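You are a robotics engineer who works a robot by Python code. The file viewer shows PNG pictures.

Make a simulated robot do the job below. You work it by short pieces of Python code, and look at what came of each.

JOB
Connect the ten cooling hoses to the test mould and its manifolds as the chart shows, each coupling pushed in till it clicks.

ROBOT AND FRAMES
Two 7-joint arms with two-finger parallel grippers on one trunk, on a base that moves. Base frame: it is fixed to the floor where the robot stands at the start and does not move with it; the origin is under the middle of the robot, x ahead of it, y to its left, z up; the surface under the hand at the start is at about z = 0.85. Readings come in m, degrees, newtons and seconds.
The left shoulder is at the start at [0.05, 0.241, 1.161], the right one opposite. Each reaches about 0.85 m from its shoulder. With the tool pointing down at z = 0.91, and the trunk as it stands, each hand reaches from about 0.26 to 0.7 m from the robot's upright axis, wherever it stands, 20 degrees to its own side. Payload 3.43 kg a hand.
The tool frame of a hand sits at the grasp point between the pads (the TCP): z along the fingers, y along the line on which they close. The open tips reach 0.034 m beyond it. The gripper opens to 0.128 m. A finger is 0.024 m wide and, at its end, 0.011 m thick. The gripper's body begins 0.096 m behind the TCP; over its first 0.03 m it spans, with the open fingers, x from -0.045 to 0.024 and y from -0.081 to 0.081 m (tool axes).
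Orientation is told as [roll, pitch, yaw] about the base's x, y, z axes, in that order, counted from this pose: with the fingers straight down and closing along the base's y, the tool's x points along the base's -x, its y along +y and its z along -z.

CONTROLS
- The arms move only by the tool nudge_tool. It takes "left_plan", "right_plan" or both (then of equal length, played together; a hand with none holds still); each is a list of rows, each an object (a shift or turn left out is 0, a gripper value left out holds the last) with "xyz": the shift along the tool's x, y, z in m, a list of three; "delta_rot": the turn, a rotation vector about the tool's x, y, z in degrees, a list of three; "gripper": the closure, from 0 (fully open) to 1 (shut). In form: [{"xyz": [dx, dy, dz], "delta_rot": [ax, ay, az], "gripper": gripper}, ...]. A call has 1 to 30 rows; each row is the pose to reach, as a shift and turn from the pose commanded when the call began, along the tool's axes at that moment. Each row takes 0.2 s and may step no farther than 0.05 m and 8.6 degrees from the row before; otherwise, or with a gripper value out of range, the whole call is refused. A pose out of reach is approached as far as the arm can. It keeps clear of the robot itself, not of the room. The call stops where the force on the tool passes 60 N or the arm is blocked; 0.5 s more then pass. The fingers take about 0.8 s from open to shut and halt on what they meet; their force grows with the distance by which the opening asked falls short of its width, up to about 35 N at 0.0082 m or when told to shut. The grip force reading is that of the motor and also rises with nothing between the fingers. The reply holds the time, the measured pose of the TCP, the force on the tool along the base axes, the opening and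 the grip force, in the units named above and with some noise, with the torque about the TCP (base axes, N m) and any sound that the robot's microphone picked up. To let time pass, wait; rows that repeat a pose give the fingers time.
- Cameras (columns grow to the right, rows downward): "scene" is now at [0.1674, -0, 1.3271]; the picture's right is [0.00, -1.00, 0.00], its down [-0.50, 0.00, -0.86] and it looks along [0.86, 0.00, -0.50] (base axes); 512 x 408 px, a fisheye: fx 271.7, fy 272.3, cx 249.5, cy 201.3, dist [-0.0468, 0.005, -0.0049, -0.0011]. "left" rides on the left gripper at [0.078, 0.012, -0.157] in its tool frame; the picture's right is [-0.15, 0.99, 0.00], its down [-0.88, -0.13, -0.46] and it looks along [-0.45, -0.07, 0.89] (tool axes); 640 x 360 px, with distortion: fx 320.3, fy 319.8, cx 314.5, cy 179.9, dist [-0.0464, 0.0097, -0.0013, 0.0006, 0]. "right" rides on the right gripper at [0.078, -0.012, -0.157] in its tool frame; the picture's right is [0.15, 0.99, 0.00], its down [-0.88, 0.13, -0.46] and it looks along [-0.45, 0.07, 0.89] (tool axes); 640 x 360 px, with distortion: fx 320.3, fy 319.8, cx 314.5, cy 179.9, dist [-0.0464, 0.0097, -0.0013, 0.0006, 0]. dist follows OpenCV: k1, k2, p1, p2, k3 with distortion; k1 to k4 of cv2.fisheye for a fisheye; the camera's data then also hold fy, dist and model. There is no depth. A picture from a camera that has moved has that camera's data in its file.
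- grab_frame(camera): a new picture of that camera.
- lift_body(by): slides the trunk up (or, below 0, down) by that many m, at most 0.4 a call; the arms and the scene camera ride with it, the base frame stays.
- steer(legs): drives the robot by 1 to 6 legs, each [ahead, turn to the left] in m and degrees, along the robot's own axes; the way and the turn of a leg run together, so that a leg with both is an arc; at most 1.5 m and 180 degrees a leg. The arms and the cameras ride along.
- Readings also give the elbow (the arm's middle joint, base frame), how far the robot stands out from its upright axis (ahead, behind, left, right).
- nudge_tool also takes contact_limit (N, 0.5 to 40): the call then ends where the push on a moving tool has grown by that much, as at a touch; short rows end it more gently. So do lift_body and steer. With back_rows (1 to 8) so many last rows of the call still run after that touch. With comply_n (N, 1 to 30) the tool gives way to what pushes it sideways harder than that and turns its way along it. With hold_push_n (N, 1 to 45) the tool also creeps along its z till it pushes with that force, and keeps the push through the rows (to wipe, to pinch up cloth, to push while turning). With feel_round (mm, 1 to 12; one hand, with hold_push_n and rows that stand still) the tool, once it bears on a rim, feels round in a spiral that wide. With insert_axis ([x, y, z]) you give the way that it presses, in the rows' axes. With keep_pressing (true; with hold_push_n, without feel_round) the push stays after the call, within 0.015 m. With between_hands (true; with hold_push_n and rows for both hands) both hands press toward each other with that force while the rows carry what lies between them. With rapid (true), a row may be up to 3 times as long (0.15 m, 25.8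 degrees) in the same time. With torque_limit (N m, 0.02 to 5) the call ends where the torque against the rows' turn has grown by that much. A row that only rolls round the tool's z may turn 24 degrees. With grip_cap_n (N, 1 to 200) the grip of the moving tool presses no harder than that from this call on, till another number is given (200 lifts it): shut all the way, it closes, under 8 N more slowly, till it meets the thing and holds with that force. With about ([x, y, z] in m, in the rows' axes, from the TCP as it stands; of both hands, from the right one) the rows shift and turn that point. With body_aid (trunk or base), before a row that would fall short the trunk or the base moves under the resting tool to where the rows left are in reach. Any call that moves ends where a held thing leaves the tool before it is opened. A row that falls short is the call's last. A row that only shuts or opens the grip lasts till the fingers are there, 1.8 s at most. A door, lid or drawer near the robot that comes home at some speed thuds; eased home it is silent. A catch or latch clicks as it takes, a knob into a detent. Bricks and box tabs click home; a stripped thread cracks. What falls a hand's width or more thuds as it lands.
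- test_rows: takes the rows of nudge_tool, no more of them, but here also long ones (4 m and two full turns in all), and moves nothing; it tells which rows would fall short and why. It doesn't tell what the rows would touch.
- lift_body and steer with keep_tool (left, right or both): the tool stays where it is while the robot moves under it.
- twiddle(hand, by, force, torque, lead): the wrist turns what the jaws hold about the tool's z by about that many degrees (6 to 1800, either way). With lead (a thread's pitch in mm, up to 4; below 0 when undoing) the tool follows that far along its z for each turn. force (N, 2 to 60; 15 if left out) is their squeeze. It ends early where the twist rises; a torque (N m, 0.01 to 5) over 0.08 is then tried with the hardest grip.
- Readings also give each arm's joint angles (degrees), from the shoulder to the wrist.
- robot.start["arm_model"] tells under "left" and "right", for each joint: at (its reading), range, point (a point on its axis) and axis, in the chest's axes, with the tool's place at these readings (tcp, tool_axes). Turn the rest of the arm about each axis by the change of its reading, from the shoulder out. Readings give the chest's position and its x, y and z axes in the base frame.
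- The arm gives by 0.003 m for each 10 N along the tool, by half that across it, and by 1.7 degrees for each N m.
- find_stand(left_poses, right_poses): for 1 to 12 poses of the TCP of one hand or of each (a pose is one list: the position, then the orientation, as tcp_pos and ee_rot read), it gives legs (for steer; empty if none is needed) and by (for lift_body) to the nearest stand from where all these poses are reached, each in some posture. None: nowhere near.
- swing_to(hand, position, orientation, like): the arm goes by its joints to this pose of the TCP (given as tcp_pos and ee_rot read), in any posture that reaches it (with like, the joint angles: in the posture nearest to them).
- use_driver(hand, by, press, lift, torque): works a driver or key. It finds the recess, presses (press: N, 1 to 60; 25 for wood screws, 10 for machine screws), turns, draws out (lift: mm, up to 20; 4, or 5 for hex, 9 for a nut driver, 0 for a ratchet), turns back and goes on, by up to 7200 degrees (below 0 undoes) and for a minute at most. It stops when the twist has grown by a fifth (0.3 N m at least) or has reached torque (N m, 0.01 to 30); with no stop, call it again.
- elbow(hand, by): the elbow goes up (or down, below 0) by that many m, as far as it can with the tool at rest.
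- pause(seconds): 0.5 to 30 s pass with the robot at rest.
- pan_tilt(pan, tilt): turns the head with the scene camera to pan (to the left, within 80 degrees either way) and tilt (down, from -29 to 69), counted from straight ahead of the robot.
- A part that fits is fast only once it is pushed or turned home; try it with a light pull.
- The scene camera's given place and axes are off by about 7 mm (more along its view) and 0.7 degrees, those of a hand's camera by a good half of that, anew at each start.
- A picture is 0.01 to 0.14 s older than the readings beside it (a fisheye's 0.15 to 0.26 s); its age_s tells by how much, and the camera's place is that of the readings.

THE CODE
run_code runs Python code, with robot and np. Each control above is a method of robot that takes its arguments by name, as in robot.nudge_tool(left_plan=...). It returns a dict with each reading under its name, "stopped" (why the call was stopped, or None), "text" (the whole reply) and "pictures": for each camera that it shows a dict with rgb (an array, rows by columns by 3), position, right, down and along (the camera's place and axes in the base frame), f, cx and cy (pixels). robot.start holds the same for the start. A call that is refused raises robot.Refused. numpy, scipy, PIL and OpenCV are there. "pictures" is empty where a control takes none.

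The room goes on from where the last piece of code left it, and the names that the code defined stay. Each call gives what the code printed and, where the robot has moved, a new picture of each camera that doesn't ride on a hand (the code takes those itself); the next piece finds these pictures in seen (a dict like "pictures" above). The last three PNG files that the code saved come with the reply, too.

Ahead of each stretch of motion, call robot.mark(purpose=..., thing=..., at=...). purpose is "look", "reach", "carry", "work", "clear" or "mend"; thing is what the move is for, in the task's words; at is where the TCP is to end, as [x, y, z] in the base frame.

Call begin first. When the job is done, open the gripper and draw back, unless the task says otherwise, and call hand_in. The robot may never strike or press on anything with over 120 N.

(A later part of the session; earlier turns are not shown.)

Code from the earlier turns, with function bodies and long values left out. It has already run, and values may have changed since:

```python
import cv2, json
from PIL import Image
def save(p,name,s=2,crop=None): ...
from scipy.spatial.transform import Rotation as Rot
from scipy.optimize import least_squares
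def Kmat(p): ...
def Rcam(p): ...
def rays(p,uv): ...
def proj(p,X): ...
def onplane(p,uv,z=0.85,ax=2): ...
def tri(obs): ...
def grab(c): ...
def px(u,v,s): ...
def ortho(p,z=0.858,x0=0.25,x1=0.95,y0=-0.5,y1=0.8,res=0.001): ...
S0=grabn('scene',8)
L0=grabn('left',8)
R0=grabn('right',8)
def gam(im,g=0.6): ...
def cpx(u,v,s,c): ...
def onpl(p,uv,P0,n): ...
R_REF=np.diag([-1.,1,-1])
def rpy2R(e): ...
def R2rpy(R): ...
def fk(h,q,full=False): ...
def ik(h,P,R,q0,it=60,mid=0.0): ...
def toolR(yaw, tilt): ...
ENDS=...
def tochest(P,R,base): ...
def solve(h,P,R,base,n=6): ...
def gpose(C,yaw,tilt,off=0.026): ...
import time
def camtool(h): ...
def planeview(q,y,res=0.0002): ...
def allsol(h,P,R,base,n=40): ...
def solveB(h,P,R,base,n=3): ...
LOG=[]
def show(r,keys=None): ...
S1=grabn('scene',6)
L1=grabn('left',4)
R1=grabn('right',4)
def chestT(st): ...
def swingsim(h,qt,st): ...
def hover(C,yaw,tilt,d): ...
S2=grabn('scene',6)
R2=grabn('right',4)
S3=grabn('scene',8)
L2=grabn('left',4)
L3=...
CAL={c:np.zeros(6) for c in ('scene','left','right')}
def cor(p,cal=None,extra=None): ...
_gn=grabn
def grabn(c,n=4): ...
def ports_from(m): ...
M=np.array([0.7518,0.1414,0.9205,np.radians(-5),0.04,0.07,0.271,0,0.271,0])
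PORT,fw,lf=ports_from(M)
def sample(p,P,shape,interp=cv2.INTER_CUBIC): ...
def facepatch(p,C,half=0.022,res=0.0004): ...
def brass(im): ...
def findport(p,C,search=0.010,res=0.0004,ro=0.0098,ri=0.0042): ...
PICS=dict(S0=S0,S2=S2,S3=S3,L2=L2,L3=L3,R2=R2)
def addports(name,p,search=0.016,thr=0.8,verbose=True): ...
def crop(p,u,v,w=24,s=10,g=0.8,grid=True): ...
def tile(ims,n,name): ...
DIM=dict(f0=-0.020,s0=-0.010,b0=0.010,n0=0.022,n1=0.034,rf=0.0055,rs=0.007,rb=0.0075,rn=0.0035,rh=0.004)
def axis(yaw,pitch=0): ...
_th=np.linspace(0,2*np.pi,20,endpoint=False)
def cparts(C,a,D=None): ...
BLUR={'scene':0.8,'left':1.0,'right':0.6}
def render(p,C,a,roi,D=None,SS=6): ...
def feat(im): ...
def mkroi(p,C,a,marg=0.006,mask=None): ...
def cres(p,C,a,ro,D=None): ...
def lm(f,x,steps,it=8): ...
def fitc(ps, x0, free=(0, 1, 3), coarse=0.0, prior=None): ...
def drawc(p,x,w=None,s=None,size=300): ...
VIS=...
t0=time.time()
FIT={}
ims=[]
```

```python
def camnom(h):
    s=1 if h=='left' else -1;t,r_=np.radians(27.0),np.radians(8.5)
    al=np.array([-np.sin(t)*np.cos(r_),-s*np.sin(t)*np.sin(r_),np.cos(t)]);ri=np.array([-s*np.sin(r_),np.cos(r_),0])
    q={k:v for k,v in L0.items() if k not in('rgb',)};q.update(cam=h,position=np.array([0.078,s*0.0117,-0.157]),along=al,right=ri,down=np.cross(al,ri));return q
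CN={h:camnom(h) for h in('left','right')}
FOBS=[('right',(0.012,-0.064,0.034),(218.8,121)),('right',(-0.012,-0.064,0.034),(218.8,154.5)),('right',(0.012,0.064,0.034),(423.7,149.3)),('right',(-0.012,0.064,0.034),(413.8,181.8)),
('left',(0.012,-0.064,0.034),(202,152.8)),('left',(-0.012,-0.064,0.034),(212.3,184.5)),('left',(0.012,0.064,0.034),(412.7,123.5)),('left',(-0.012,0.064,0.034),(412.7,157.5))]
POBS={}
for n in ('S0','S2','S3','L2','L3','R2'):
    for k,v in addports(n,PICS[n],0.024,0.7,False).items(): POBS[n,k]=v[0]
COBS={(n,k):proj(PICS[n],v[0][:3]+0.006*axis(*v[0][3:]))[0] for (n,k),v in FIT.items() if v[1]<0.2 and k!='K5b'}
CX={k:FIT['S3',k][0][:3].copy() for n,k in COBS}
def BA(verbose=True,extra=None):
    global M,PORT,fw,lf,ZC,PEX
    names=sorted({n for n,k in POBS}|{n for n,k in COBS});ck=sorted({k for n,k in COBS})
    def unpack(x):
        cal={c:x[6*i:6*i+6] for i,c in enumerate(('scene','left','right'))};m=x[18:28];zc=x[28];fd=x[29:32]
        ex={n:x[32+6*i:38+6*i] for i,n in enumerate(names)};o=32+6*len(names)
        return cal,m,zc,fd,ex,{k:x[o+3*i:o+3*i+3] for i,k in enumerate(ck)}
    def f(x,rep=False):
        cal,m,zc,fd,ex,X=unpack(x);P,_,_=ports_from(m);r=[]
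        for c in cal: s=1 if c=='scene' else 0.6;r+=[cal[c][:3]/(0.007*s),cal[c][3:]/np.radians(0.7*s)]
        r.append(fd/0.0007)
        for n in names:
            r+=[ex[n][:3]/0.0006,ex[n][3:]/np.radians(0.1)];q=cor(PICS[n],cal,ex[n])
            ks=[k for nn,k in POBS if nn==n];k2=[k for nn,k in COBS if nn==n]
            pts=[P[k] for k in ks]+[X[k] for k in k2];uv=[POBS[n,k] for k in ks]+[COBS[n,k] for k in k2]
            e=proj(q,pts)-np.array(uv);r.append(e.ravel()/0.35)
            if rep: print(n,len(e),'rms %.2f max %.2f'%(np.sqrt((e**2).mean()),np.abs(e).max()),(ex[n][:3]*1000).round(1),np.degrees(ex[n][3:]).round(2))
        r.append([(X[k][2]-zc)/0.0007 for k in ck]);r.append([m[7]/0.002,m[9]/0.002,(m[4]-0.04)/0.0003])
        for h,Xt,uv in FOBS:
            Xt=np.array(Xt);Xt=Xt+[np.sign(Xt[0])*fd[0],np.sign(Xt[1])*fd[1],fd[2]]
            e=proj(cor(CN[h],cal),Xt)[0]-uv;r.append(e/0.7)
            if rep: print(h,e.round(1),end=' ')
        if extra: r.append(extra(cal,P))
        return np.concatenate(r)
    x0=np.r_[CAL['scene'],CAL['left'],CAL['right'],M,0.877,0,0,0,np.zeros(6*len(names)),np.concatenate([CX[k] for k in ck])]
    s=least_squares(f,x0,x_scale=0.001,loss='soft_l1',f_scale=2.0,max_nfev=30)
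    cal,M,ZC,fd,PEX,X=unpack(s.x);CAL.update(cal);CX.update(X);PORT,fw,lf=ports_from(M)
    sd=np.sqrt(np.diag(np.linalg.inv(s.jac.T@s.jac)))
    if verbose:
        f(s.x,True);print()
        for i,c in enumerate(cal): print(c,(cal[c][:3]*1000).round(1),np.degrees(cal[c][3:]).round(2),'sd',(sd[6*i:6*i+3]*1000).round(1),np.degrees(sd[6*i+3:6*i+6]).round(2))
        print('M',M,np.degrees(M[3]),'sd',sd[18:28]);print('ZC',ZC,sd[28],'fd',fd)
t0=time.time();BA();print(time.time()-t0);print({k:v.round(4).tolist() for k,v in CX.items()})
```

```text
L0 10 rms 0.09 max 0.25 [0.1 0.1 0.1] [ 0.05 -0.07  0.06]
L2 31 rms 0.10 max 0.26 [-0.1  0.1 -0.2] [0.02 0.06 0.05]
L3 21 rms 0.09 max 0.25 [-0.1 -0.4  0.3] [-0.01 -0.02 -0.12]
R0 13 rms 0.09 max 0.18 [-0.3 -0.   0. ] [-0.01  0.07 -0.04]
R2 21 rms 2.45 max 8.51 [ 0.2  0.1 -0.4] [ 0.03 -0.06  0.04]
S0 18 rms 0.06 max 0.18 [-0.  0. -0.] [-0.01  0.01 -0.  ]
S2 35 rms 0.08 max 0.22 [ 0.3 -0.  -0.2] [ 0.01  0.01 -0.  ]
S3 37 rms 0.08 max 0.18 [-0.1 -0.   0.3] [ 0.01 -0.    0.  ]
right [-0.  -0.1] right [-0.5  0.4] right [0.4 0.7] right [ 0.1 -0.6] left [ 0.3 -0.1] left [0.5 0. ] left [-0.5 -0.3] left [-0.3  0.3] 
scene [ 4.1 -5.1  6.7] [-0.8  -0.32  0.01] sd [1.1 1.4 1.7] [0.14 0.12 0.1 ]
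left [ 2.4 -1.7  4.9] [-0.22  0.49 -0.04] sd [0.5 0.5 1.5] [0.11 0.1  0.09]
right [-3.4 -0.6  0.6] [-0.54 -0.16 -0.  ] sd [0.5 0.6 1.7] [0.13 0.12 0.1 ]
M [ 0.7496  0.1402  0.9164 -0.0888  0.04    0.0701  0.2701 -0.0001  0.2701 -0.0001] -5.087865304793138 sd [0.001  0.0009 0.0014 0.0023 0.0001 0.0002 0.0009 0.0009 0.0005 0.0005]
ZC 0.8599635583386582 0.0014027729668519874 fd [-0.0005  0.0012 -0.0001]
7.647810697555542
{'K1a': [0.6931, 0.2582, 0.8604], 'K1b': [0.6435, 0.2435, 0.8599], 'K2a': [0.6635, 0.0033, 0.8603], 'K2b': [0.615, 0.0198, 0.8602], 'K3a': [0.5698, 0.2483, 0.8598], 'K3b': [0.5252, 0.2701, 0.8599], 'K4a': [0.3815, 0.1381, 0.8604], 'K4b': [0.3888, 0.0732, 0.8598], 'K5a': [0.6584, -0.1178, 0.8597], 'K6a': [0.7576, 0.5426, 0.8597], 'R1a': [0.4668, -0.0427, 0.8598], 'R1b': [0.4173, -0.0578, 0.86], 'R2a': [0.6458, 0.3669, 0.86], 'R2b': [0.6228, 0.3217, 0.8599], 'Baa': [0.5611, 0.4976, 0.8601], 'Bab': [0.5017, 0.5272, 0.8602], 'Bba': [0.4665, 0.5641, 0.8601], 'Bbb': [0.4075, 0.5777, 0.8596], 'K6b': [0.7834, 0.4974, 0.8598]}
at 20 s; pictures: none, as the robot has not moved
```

```python
q=cor(R2,None,PEX['R2'])
for (n,k),uv in list(POBS.items()):
    if n=='R2' and np.abs(proj(q,PORT[k])[0]-uv).max()>1: print('drop',k);del POBS[n,k]
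for (n,k),uv in list(COBS.items()):
    if n=='R2' and np.abs(proj(q,CX[k])[0]-uv).max()>1: print('drop',k);del COBS[n,k]
BA()
CP={n:cor(PICS[n],None,PEX[n]) for n in PEX}
POSE={}
for k in ENDS:
    ps=[CP[n] for n in VIS if k in VIS[n] and ((n,k) in COBS or (k=='K5b' and n=='R2'))]
    if k=='K5b': x0=[0.696,-0.153,ZC,44,0]
    else: yw=FIT['S3',k][0][3];x0=np.r_[CX[k]-0.006*axis(yw),yw,0]
    POSE[k],e=fitc(ps,x0,coarse=0.006 if k=='K5b' else 0);print(k,POSE[k],round(e,2))
ks=['s0','b0','n0','n1','f0','rf','rs','rb','rn','rh']
items=[(CP[n],POSE[k]) for n,k in [('R2','K4a'),('R2','K4b'),('R2','R1a'),('R2','R1b'),('R2','K5a'),('L3','K1a'),('L3','K1b'),('L3','R2a'),('L3','R2b'),('R0','R1a'),('R0','K4a')]]
ros=[mkroi(p,x[:3],axis(x[3]),0.004) for p,x in items]
def f(v):
    D=dict(zip(ks,v));return np.concatenate([cres(p,x[:3],axis(x[3]),ro,D) for (p,x),ro in zip(items,ros)])
v,r_=lm(f,[DIM[k] for k in ks],np.full(10,0.0004));print(dict(zip(ks,v.round(4))))
def mf(X): X=np.atleast_2d(X)-np.r_[M[:2],0];return np.c_[X@fw,X@lf,X[:,2]]
def wf(d,l,z): return np.r_[M[:2],0]+d*fw+l*lf+[0,0,z]
BOX={'mould':(0,0.15,-0.17,0.17,0.85,1.03),'plate':(-0.006,0.156,-0.195,0.195,0.85,0.875),'in':(0,0.05,0.24,0.30,0.85,1.03),'out':(0,0.05,-0.30,-0.24,0.85,1.03),
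'inp':(-0.005,0.055,0.222,0.318,0.85,0.859),'outp':(-0.005,0.055,-0.318,-0.222,0.85,0.859),'chart':(0.16,0.18,-0.26,0.26,1.04,1.32)}
def drawbox(p,s=2):
    im=np.ascontiguousarray(cv2.resize(p['rgb'],None,fx=s,fy=s,interpolation=cv2.INTER_CUBIC))
    for b in BOX.values():
        V=[wf(b[i],b[2+j],b[4+k]) for i in(0,1) for j in(0,1) for k in(0,1)]
        for i in range(8):
            for d in(1,2,4):
                if not i&d:
                    Pn=np.linspace(V[i],V[i+d],12)
                    if ((Pn-p['position'])@p['along']).min()<0.08: continue
                    u=(proj(p,Pn)+0.5)*s-0.5;cv2.polylines(im,[u.round().astype(np.int32)],False,(255,255,0),1,cv2.LINE_AA)
    return im
Image.fromarray(drawbox(CP['S2'],4)[100:1200,350:1600]).save('a.png');Image.fromarray(drawbox(CP['R2'])).save('b.png')
```

```text
drop 9
drop 10
L0 10 rms 0.09 max 0.26 [0.1 0.1 0.1] [ 0.05 -0.06  0.05]
L2 31 rms 0.09 max 0.26 [-0.1  0.2 -0.2] [0.03 0.06 0.05]
L3 21 rms 0.09 max 0.23 [-0.1 -0.5  0.1] [-0.04 -0.01 -0.12]
R0 13 rms 0.08 max 0.17 [-0.2 -0.   0.1] [ 0.03  0.02 -0.04]
R2 19 rms 0.08 max 0.19 [ 0.3  0.2 -0.2] [-0.01 -0.07  0.02]
S0 18 rms 0.05 max 0.14 [-0. -0.  0.] [-0.02  0.01  0.  ]
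S2 35 rms 0.07 max 0.21 [ 0.3  0.  -0.2] [0.01 0.   0.  ]
S3 37 rms 0.07 max 0.16 [-0.1 -0.   0.2] [ 0.  0. -0.]
right [ 0.1 -0.2] right [-0.3  0.2] right [0.3 0.6] right [-0.  -0.6] left [ 0.2 -0.1] left [0.4 0.1] left [-0.4 -0.2] left [-0.1  0.4] 
scene [ 4.4 -4.8  6.5] [-0.79 -0.3  -0.03] sd [1.1 1.4 1.7] [0.14 0.12 0.1 ]
left [ 2.5 -1.7  4.9] [-0.22  0.45 -0.06] sd [0.5 0.5 1.5] [0.11 0.1  0.09]
right [-2.9  0.   0. ] [-0.38 -0.29 -0.03] sd [0.5 0.6 1.7] [0.12 0.12 0.1 ]
M [ 0.75    0.1397  0.9159 -0.0872  0.04    0.0701  0.2703  0.      0.2704 -0.0002] -4.997595628786549 sd [0.001  0.0009 0.0014 0.0023 0.0001 0.0002 0.0009 0.0009 0.0005 0.0005]
ZC 0.8590617845665303 0.0013990515937125682 fd [-0.0005  0.0013 -0.0001]
K1a [  0.6954   0.2526   0.859  105.8215   0.    ] 0.08
K1b [  0.6455   0.2377   0.859  106.4534   0.    ] 0.06
K2a [   0.6654    0.0079    0.8594 -103.1626    0.    ] 0.07
K2b [   0.6168    0.0246    0.8592 -103.1355    0.    ] 0.07
K3a [ 0.5671  0.2431  0.8589 58.6982  0.    ] 0.05
K3b [ 0.5225  0.2648  0.859  59.4857  0.    ] 0.04
K4a [   0.3872    0.1379    0.8594 -177.7764    0.    ] 0.1
K4b [   0.3943    0.0736    0.8589 -170.1522    0.    ] 0.09
K5a [ 0.6553 -0.1229  0.8588 47.8146  0.    ] 0.09
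K5b [ 0.6943 -0.1573  0.8591 47.8216  0.    ] 0.17
K6a [ 0.7531  0.5395  0.8588 30.8886  0.    ] 0.09
R1a [  0.4686  -0.0494   0.8591 106.8732   0.    ] 0.06
R1b [  0.4191  -0.0646   0.8594 106.719    0.    ] 0.06
R2a [  0.6404   0.3694   0.8591 -25.504    0.    ] 0.05
R2b [  0.6176   0.3243   0.859  -28.5114   0.    ] 0.04
Baa [ 0.5585  0.4923  0.8592 61.4785  0.    ] 0.06
Bab [ 0.499   0.522   0.8593 62.1657  0.    ] 0.13
Bba [ 0.4659  0.5583  0.8592 84.8116  0.    ] 0.11
Bbb [ 0.4069  0.572   0.8586 84.6304  0.    ] 0.07
K6b [ 0.779   0.4945  0.8589 30.7746  0.    ] 0.08
{'s0': np.float64(-0.0095), 'b0': np.float64(0.0099), 'n0': np.float64(0.0222), 'n1': np.float64(0.0342), 'f0': np.float64(-0.0204), 'rf': np.float64(0.0055), 'rs': np.float64(0.0076), 'rb': np.float64(0.0072), 'rn': np.float64(0.0036), 'rh': np.float64(0.0038)}
at 20 s; pictures: a.png, b.png
```

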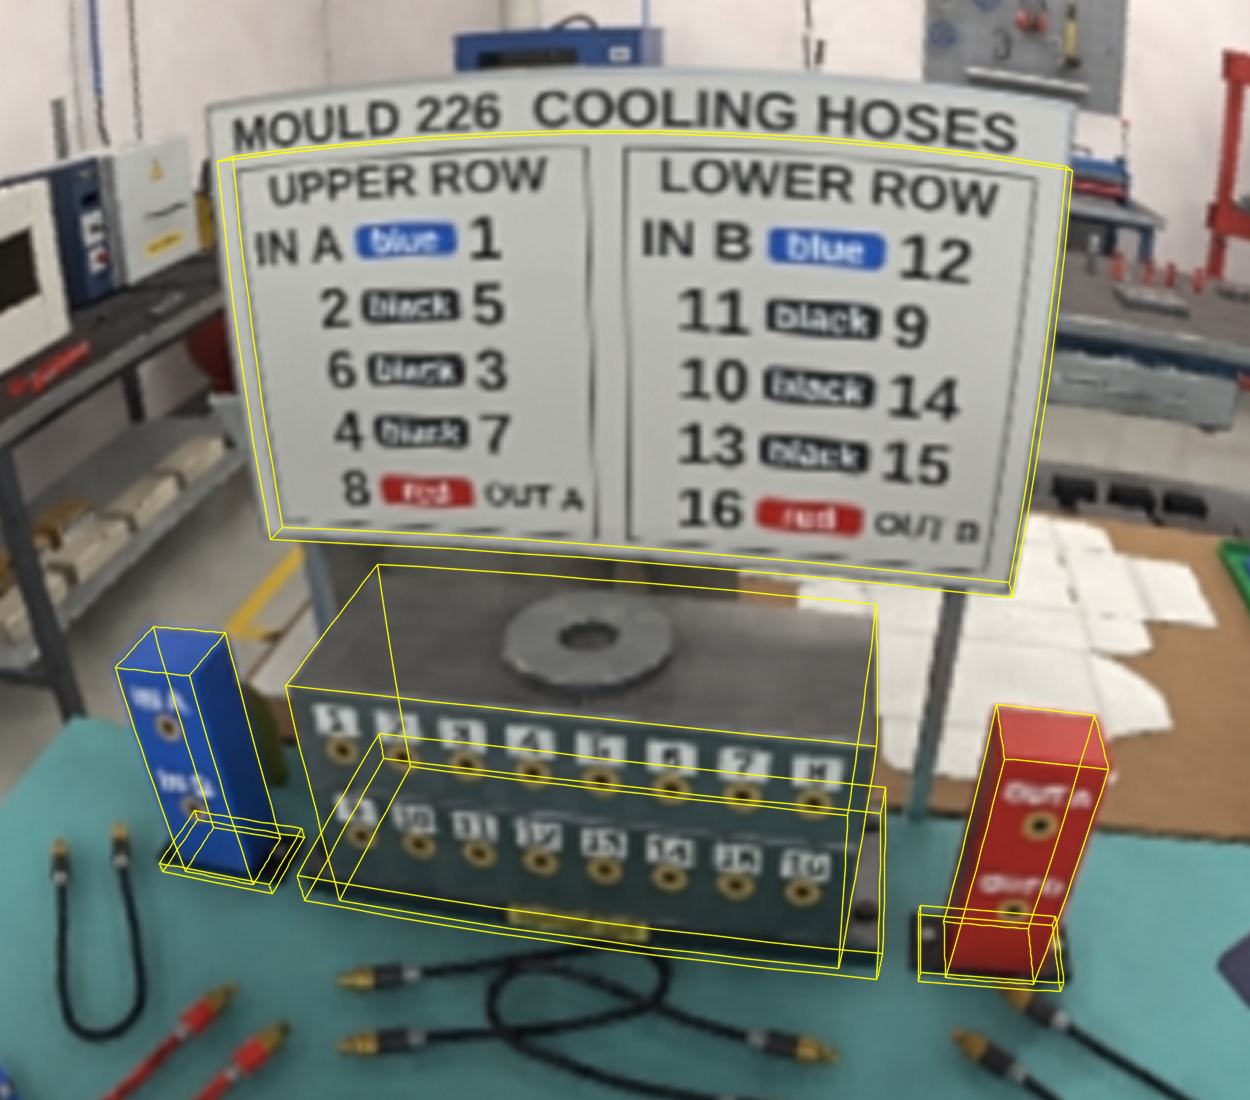

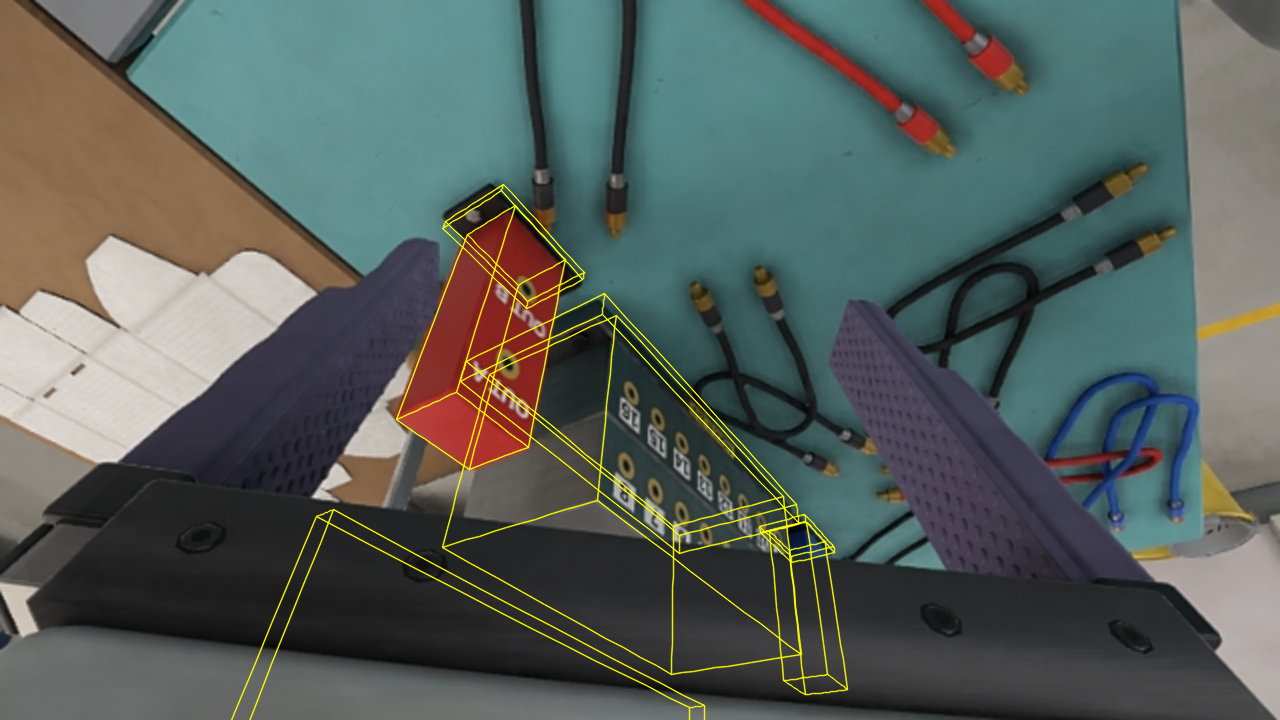

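```python
from scipy.ndimage import gaussian_filter1d
DIM.update(s0=-0.0095,b0=0.010,n0=0.022,n1=0.034,f0=-0.0204,rs=0.0075,rb=0.0072,rn=0.0036,rh=0.0038)
ZT=ZC-0.0075
ST=LOG[-1]
def upd(r):
    global ST
    LOG.append(r);ST=r;return r
def cur(h):
    # mean of the reading and of the pose that the hand camera's data imply
    p=grab(h);Rc=Rcam(p);R1_=Rc@Rcam(CN[h]).T;P1=p['position']-R1_@CN[h]['position']
    P2,R2_=np.array(ST[h+'_tcp_pos']),rpy2R(ST[h+'_ee_rot'])
    if np.linalg.norm(P1-P2)>0.003: return P1,R1_
    return 0.3*P1+0.7*P2,Rot.from_matrix([R1_,R2_]).mean().as_matrix()
def ytr(R):
    # heading, tilt, roll:  R = Rz(yaw) Rx(roll) Ry(-tilt) R_REF
    a=Rot.from_matrix(R@R_REF.T).as_euler('ZXY',degrees=True);return np.array([a[0],-a[2],a[1]])
def Rytr(y,t,r=0): return Rot.from_euler('ZXY',[y,r,-t],degrees=True).as_matrix()@R_REF
OFF=0.031
def tcp_of(w): R=Rytr(*w[3:6]);return np.array(w[:3])-OFF*R[:,2],R
def w_of(P,R): return np.r_[P+OFF*R[:,2],ytr(R)]
def mkpath(w0,wps,step=0.035,rstep=8.0,rnd=0.02,n=None,nmin=2):
    # waypoints: grip point xyz, heading, tilt, roll (heading is taken as given, not wrapped)
    W=np.array([w0]+[np.r_[w,0][:6] for w in wps],float)
    Pt=np.array([tcp_of(w)[0] for w in W])
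    seg=np.maximum(np.linalg.norm(np.diff(Pt,axis=0),axis=1)/step,np.linalg.norm(np.diff(W[:,3:],axis=0),axis=1)/rstep)+1e-6
    s=np.r_[0,np.cumsum(seg)];N=400;g=np.linspace(0,s[-1],N)
    D=np.stack([np.interp(g,s,W[:,i]) for i in range(6)],1)
    if len(W)>2 and rnd>0:
        sig=min(rnd/step/s[-1]*N,N/5);E=np.r_[2*D[0]-D[:0:-1],D,2*D[-1]-D[-2::-1]]
        D=gaussian_filter1d(E,sig,axis=0)[N-1:2*N-1]
    need=max(nmin,int(np.ceil(s[-1]+min(2.0,s[-1]))))
    if n is None: n=need
    ta=min(2.0,n/2);t=np.linspace(0,n,n*20+1);v=np.minimum(1,np.minimum(t,n-t)/ta);u=np.cumsum(v);u=(u-u[0])/(u[-1]-u[0])
    uu=u[20::20]*(N-1)
    return np.stack([np.interp(uu,np.arange(N),D[:,i]) for i in range(6)],1)
def torows(P0,R0,Ws,g=None):
    rows=[]
    for i,w in enumerate(Ws):
        P,R=tcp_of(w);row={'xyz':(R0.T@(P-P0)).round(5).tolist(),'delta_rot':Rot.from_matrix(R0.T@R).as_rotvec(degrees=True).round(3).tolist()}
        if g is not None and g[i] is not None: row['gripper']=float(g[i])
        rows.append(row)
    return rows
def boxpts(x,y,z,n=(3,7,3)):
    return np.stack(np.meshgrid(np.linspace(*x,n[0]),np.linspace(*y,n[1]),np.linspace(*z,n[2])),-1).reshape(-1,3)
_cy=np.array([[0.048*np.cos(a),0.048*np.sin(a),z] for a in np.arange(0,6.28,0.52) for z in(-0.17,-0.2,-0.24,-0.28)])
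BODY=np.vstack([boxpts((-0.045,0.024),(-0.081,0.081),(-0.126,-0.096),(4,17,3)),boxpts((-0.048,0.03),(-0.081,0.081),(-0.16,-0.126),(4,17,3)),boxpts((0.04,0.105),(-0.035,0.035),(-0.19,-0.14)),_cy])
def fingpts(gap):
    return np.vstack([boxpts((-0.012,0.012),(s*gap/2,s*(gap/2+t)),z,(3,2,4)) for s in(-1,1) for t,z in((0.011,(-0.03,0.034)),(0.02,(-0.096,-0.03)))])
PLUG={}
def clear(w,gap=0.03,skip=()):
    P,R=tcp_of(w);X=mf(P+np.vstack([BODY,fingpts(gap)])@R.T);best=(9,None)
    B=dict(BOX)
    for k in PLUG:
        if k in skip: continue
        c_=mf(PORT[k])[0];B['p%s'%k]=(-0.043,0,c_[1]-0.0075,c_[1]+0.0075,c_[2]-0.0075,c_[2]+0.0075)
        B['h%s'%k]=(-0.085,-0.043,c_[1]-0.005,c_[1]+0.005,c_[2]-0.03,c_[2]+0.004)
    for k,b in B.items():
        lo,hi=np.array(b[0::2]),np.array(b[1::2]);q=np.maximum(lo-X,X-hi)
        d=(np.linalg.norm(np.maximum(q,0),axis=1)+np.minimum(q.max(1),0)).min()
        if d<best[0]: best=(round(float(d),4),k)
    return best
def g_of(gap): return float(np.clip(1-gap/0.128,0,1))
def brief(r,h):
    w=w_of(np.array(r[h+'_tcp_pos']),rpy2R(r[h+'_ee_rot']))
    print(h,'t',r['time'],'stop:',r['stopped'],'| G',w[:3].round(4),w[3:].round(1),'F',r[h+'_ft_force'],'gap',r[h+'_finger_gap'],r[h+'_finger_force'],'q',r[h+'_joint angles'],'elb z',r[h+'_elbow'][2],'chest z',r['chest position'][2])
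    known=('left_','right_','time:','trunk','robot x','stands','chest','head ')
    ex=[l for l in r['text'].split('\n') if not l.startswith(known)]
    if ex: print('   ',ex)
def plan(h,wps,gap=None,gspan=(0,0.7),**k):
    P0,R0=cur(h);w0=w_of(P0,R0);wps=[np.r_[w,0][:6].astype(float) for w in wps]
    w0[3]+=360*np.round((HD[h]-w0[3])/360)
    Ws=mkpath(w0,wps,**k);n=len(Ws);g=None;g0=ST[h+'_finger_gap'];gaps=np.full(n,g0)
    if gap is not None:
        fr=np.clip((np.arange(1,n+1)/n-gspan[0])/(gspan[1]-gspan[0]),0,1);gaps=g0+(gap-g0)*fr
        g=[g_of(x) if f_>0 else None for x,f_ in zip(gaps,fr)]
    return dict(h=h,P0=P0,R0=R0,Ws=Ws,g=g,gaps=gaps)
def check(pl,skip=(),test=True):
    c=[clear(w,gp,skip) for w,gp in zip(pl['Ws'],pl['gaps'])];i=int(np.argmin([x[0] for x in c]))
    print('rows',len(c),'min clearance',c[i],'at row',i,'end',c[-1])
    if test:
        Ws=pl['Ws'];idx=np.unique(np.linspace(0,len(Ws)-1,min(30,len(Ws))).round().astype(int))
        t=robot.test_rows(**{pl['h']+'_plan':torows(pl['P0'],pl['R0'],Ws[idx])});print('  test:',t['text'][:400]);pl['test']=t
    return c[i][0]
def run(pl,other=None,**kw):
    h=pl['h'];n=len(pl['Ws']);cuts=[0,n] if n<=30 else [0,n//2,n]
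    ref={q['h']:(q['P0'],q['R0']) for q in (pl,other) if q}
    for a,b in zip(cuts[:-1],cuts[1:]):
        args={}
        for q in (pl,other):
            if q:
                args[q['h']+'_plan']=torows(*ref[q['h']],q['Ws'][a:b],None if q['g'] is None else q['g'][a:b]);ref[q['h']]=tcp_of(q['Ws'][b-1]);HD[q['h']]=q['Ws'][b-1][3]
        r=upd(robot.nudge_tool(**args,**kw))
        if r['stopped']: break
    for q in (pl,other):
        if q: brief(r,q['h'])
    return r
HD={'left':40,'right':43}
def graspw(x,tilt=17,c=0.003,zclr=0.0012):
    a=axis(x[3]);G=np.array(x[:3])+c*a;R=Rytr(x[3],tilt)
    ztip=x[2]-0.0075+zclr+0.012*np.sin(np.radians(tilt))
    depth=(x[2]-ztip)/np.cos(np.radians(tilt))
    return np.r_[G+(depth-(0.034-OFF))*R[:,2],x[3],tilt,0]
def back(w,d): w=np.array(np.r_[w,0][:6],float);w[:3]-=d*Rytr(*w[3:6])[:,2];return w
def mark(purpose,thing,w): robot.mark(purpose=purpose,thing=thing,at=tcp_of(np.r_[w,0][:6])[0].round(4).tolist())
def handmask(h,gap):
    q=cor(CN[h]);m=np.zeros((360,640),np.uint8)
    for s in(-1,1):
        for t,z in((0.011,(-0.03,0.034)),(0.02,(-0.096,-0.025))):
            U=proj(q,boxpts((-0.012,0.012),(s*(gap/2+0.0005),s*(gap/2+t)),z,(2,2,5)));cv2.fillConvexPoly(m,cv2.convexHull(U.round().astype(np.int32)),1)
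    pl=np.array([(0,316),(560,250),(640,250),(640,360),(0,360)]) if h=='left' else np.array([(0,235),(80,236),(640,296),(640,360),(0,360)])
    cv2.fillPoly(m,[pl.astype(np.int32)],1)
    return cv2.dilate(m,np.ones((5,5),np.uint8))>0
def look(h,n=3):
    p=grabn(h,n)
    if h!='scene':
        p['mask']=handmask(h,ST[h+'_finger_gap']);p['tcp']=cur(h);p['gap']=ST[h+'_finger_gap']
    p['raw']=dict(p);return cor(p)
for k in POSE: print(k,clear(graspw(POSE[k])),end='; ')
print()
wg=graspw(POSE['K2b']);print(wg)
pl=plan('left',[back(wg,0.05)],gap=0.034);check(pl);print(pl['test'].keys())
```

```text
K1a (-0.0334, 'mould'); K1b (0.008, 'mould'); K2a (-0.0176, 'mould'); K2b (0.0311, 'mould'); K3a (0.1147, 'mould'); K3b (0.1606, 'mould'); K4a (0.1963, 'mould'); K4b (0.1832, 'mould'); K5a (0.0112, 'out'); K5b (0.0008, 'outp'); K6a (0.0177, 'in'); R1a (0.1583, 'out'); R1b (0.2064, 'out'); R2a (0.0925, 'in'); R2b (0.1075, 'in'); Baa (0.144, 'in'); Bab (0.2083, 'in'); Bba (0.2389, 'in'); Bbb (0.2996, 'in'); K6b (-0.0188, 'in'); 
[   0.6161    0.0217    0.8593 -103.1355   17.        0.    ]
rows 20 min clearance (0.0322, 'mould') at row 19 end (0.0322, 'mould')
  test: every row is in reach
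dict_keys(['stopped', 'text', 'every row is in reach', 'pictures'])
at 20 s; pictures: scene
```

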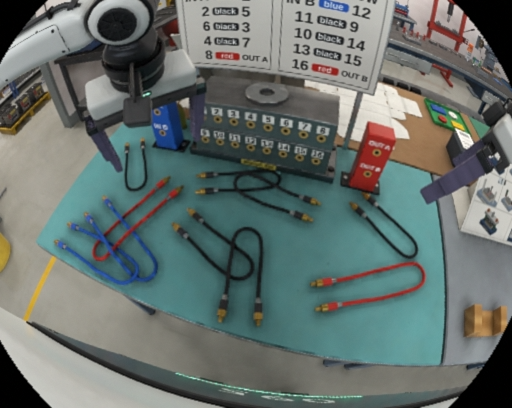

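```python
mark('reach','coupling of the top black hose',wg)
r=run(pl)
L4=look('left');x,e=fitc([L4],POSE['K2b'],coarse=0.003);print(x,e,(x-POSE['K2b']))
x2,e2=fitc([L4,CP['S3'],CP['R2']],x,free=(0,1,2,3));print(x2,e2)
im=L4['rgb'].copy();im[L4['mask']]=(im[L4['mask']]*0.6+[60,0,0]).astype(np.uint8);save(im,'a.png',2);Image.fromarray(drawc(L4,x,size=600)).save('b.png')
```

```text
left t 24.5 stop: None | G [0.6205 0.0354 0.9062] [-103.1   17.     0.1] F [-0.6, 0.6, -0.8] gap 0.0343 0.1 q [85.9, 13.7, -94.3, 71.1, 100.7, -72.2, -49.3] elb z 1.195 chest z 1.2194
    ["left joints allow a turn about the tool's z of: [120.0, -240.0]"]
[   0.6163    0.0237    0.8592 -104.5757    0.    ] 0.11263125394847633 [-0.0004 -0.0008  0.     -1.4403  0.    ]
[   0.6165    0.0242    0.8599 -104.4527    0.    ] 0.10712407297307577
at 24 s; pictures: scene, a.png, b.png
```

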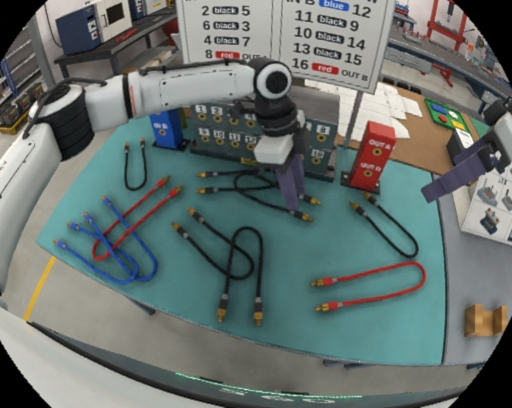

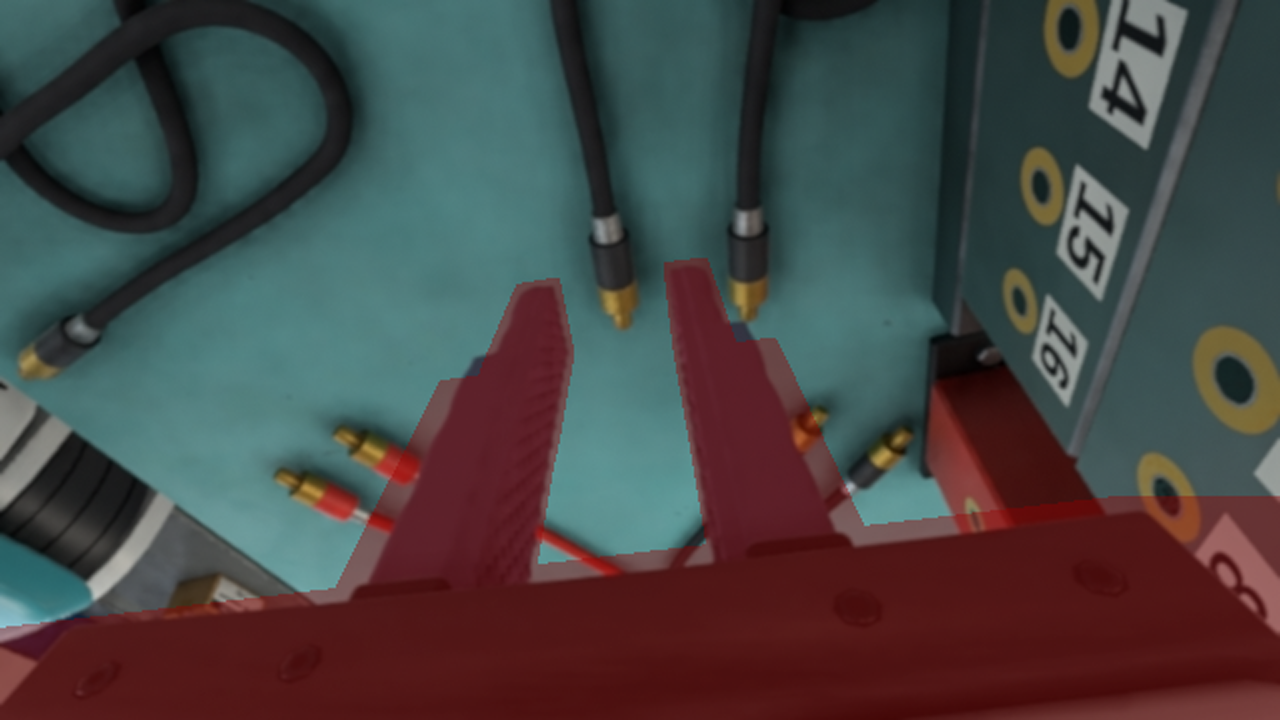

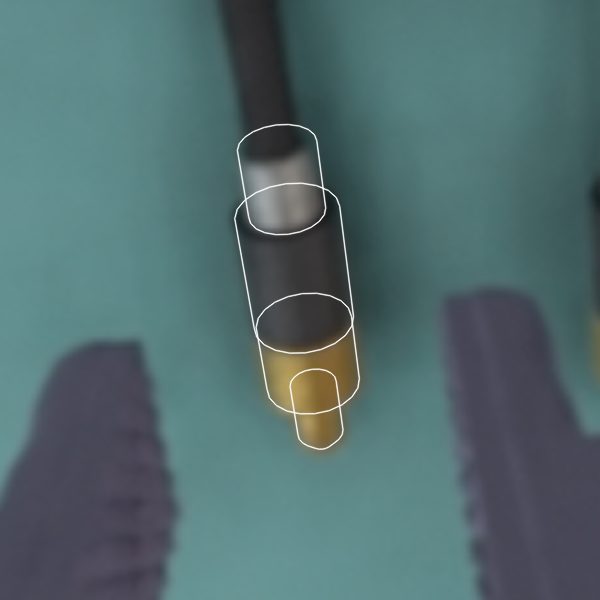

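```python
def addview(name,p,ks=(),thr=0.85):
    raw=p['raw']
    for k,v in addports(name,raw,0.005,thr,False).items():
        u=v[0].round().astype(int)
        if 'mask' in raw and raw['mask'][max(0,u[1]-12):u[1]+12,max(0,u[0]-12):u[0]+12].any(): continue
        POBS[name,k]=v[0]
    for k in ks:
        x,e=fitc([p],POSE[k])
        if e<0.2: COBS[name,k]=proj(p,x[:3]+0.006*axis(*x[3:]))[0]
    print(name,[k for n,k in POBS if n==name],[k for n,k in COBS if n==name])
addview('L4',L4,['K2a','K2b','R1a','R1b'])
BA()
L4c=cor(L4['raw'],None,PEX['L4']);x,e=fitc([L4c],np.r_[x[:2],ZC,x[3:]]);print(x,e)
x[3]=-103.8;wg=graspw(x);print(wg)
pl=plan('left',[back(wg,0.006)]);r=run(pl)
w2=wg.copy();w2[2]-=0.0035
pl=plan('left',[w2],step=0.002);r=run(pl,contact_limit=3)
```

```text
L4 [15, 7, 16] ['K2a', 'K2b', 'R1a', 'R1b']
L0 10 rms 0.09 max 0.27 [0.1 0.1 0.1] [ 0.04 -0.07  0.06]
L2 31 rms 0.09 max 0.28 [-0.1  0.2 -0.2] [0.02 0.06 0.06]
L3 21 rms 0.09 max 0.24 [-0.1 -0.5  0.1] [-0.03 -0.01 -0.11]
L4 7 rms 0.08 max 0.14 [ 0.   0.1 -0.1] [ 0.01 -0.03 -0.03]
R0 13 rms 0.08 max 0.17 [-0.2 -0.1  0.2] [ 0.02  0.02 -0.04]
R2 19 rms 0.08 max 0.19 [ 0.2  0.3 -0.2] [-0.   -0.06  0.03]
S0 18 rms 0.06 max 0.14 [-0. -0.  0.] [-0.02  0.   -0.  ]
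S2 35 rms 0.08 max 0.21 [ 0.3  0.  -0.2] [ 0.01 -0.    0.  ]
S3 37 rms 0.07 max 0.16 [-0.2 -0.   0.2] [ 0.01  0.01 -0.  ]
right [ 0.1 -0.2] right [-0.3  0.2] right [0.2 0.6] right [-0.  -0.6] left [ 0.2 -0. ] left [0.4 0.2] left [-0.4 -0.2] left [-0.1  0.4] 
scene [ 4.6 -5.1  6.1] [-0.82 -0.29 -0.02] sd [1.1 1.4 1. ] [0.13 0.11 0.09]
left [ 2.6 -1.6  4.4] [-0.19  0.43 -0.04] sd [0.4 0.5 0.8] [0.08 0.09 0.09]
right [-2.9  0.1 -0.5] [-0.36 -0.29 -0.03] sd [0.5 0.6 1. ] [0.11 0.11 0.1 ]
M [ 0.7496  0.1395  0.9162 -0.0875  0.04    0.0702  0.2702 -0.0001  0.2704 -0.0002] -5.015661233153284 sd [0.0006 0.0006 0.0009 0.0022 0.0001 0.0002 0.0009 0.0009 0.0005 0.0005]
ZC 0.8595054115419122 0.000921276729336469 fd [-0.0005  0.0015 -0.0001]
[   0.6165    0.0242    0.8595 -104.6241    0.    ] 0.11246825423408928
[   0.6158    0.0214    0.8596 -103.8      17.        0.    ]
left t 25.5 stop: None | G [0.6156 0.0221 0.867 ] [-103.9   17.    -0.1] F [-0.8, -0.5, -0.2] gap 0.0343 0.1 q [81.6, 10.9, -96.2, 67.9, 98.5, -68.7, -50.9] elb z 1.1765 chest z 1.2241
    ["left joints allow a turn about the tool's z of: [120.0, -230.0]"]
left t 27.2 stop: None | G [0.6176 0.0236 0.8555] [-103.9   17.    -0. ] F [-0.4, 1.4, 1.9] gap 0.0343 0.0 q [80.5, 10.6, -96.3, 67.2, 97.9, -67.9, -51.3] elb z 1.1738 chest z 1.2241
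    ["left joints allow a turn about the tool's z of: [120.0, -230.0]"]
at 27 s; pictures: scene
```

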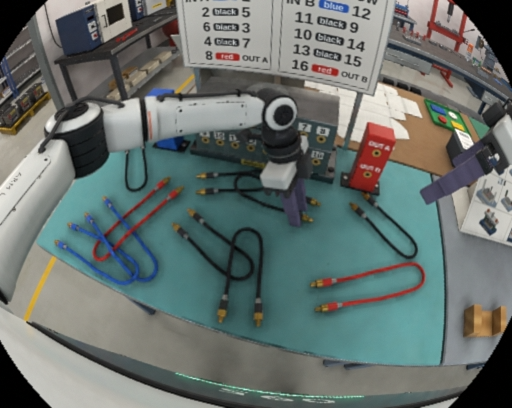

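```python
for i in range(3):
    r=upd(robot.pause(seconds=0.5));brief(r,'left');p=grab('left');R1_=Rcam(p)@Rcam(CN['left']).T;print('   cam',w_of(p['position']-R1_@CN['left']['position'],R1_))
L5=look('left');x5,e=fitc([L5],x);print(x5,e);P,R=L5['tcp'];print('in tool',R.T@(x5[:3]-P))
tile([drawc(L5,x5,size=600),drawc(L5,x,size=600)],2,'b.png')
```

```text
left t 27.7 stop: None | G [0.6176 0.0236 0.8555] [-103.9   17.    -0. ] F [0.2, -0.1, 3.1] gap 0.0343 0.1 q [80.5, 10.7, -96.3, 67.2, 97.9, -67.9, -51.3] elb z 1.1738 chest z 1.2241
   cam [   0.6166    0.0225    0.856  -103.8065   17.1155   -0.0763]
left t 28.2 stop: None | G [0.6176 0.0236 0.8555] [-103.9   17.    -0. ] F [-0.1, -0.2, 2.5] gap 0.0343 0.1 q [80.5, 10.7, -96.3, 67.2, 97.9, -67.9, -51.3] elb z 1.1738 chest z 1.2241
   cam [   0.6166    0.0225    0.856  -103.8067   17.1195   -0.0753]
left t 28.7 stop: None | G [0.6176 0.0236 0.8555] [-103.9   17.    -0. ] F [-0.1, 0.4, 1.8] gap 0.0343 0.0 q [80.5, 10.7, -96.3, 67.2, 97.9, -67.9, -51.4] elb z 1.1738 chest z 1.2241
   cam [   0.6166    0.0226    0.856  -103.8041   17.1259   -0.0773]
[   0.6173    0.0245    0.8595 -104.4296    0.    ] 0.20265505449794827
in tool [-0.     -0.0003  0.027 ]
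at 29 s; pictures: scene, b.png
```

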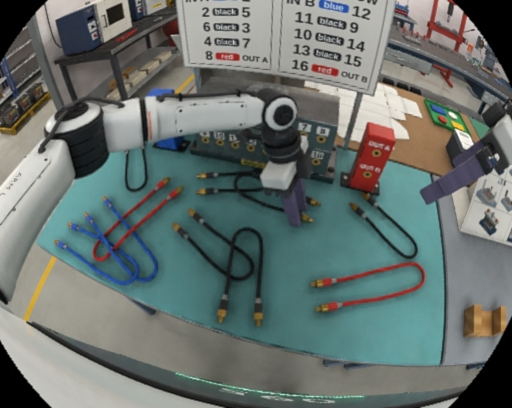

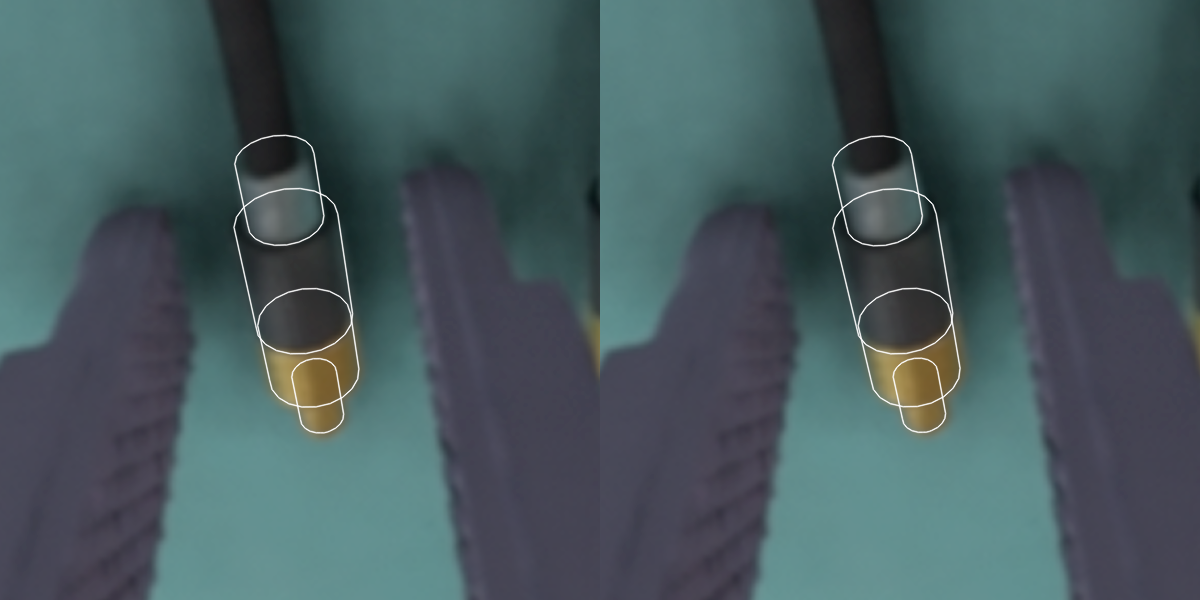

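```python
def cur(h):
    p=grab(h);R1_=Rcam(p)@Rcam(CN[h]).T;return p['position']-R1_@CN[h]['position'],R1_
def curw(h):
    w=w_of(*cur(h));w[3]+=360*np.round((HD[h]-w[3])/360);return w
def shut(h,dz=0.0):
    P,R=cur(h);d=(R.T@np.array([0,0,dz])).tolist()
    r=upd(robot.nudge_tool(**{h+'_plan':([{'xyz':d}] if dz else [])+[{'xyz':d,'gripper':1.0}]}));brief(r,h);return r
r=shut('left',0.001)
L6=look('left');x6,e=fitc([L6],x5);print(x6,e)
if 0.009<r['left_finger_gap']<0.017:
    w0=curw('left');wa=w0+[0,0,0.03,0,0,0];wb=np.array([0.585,0.03,0.98,-50,17,0])
    pl=plan('left',[wa,wb]);check(pl);mark('carry','black hose for 13 and 15',wb);r=run(pl)
    L7=look('left');S=look('scene');save(L7,'a.png',2);save(S,'c.png',5,(130,90,400,330))
Image.fromarray(drawc(L6,x6,size=600)).save('b.png')
```

```text
left t 29.6 stop: None | G [0.6177 0.0238 0.8555] [-103.8   17.     0. ] F [0.3, 1.7, 2.8] gap 0.0148 35.1 q [80.5, 10.7, -96.3, 67.2, 97.9, -67.9, -51.3] elb z 1.1738 chest z 1.2241
    ["left joints allow a turn about the tool's z of: [120.0, -230.0]"]
[   0.6178    0.0243    0.8595 -104.5333    0.    ] 0.14860130431833893
rows 10 min clearance (0.0302, 'mould') at row 0 end (0.1257, 'mould')
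  test: every row is in reach
left t 32.1 stop: None | G [0.5837 0.0289 0.9796] [-50.3  16.9   0.4] F [0.4, -0.5, 0.0] gap 0.0148 34.5 q [99.8, 18.6, -98.6, 98.2, 90.0, -68.5, 28.9] elb z 1.2673 chest z 1.2191
    ["left joints allow a turn about the tool's z of: [200.0, -140.0]"]
at 33 s; pictures: scene, a.png, c.png, b.png
```

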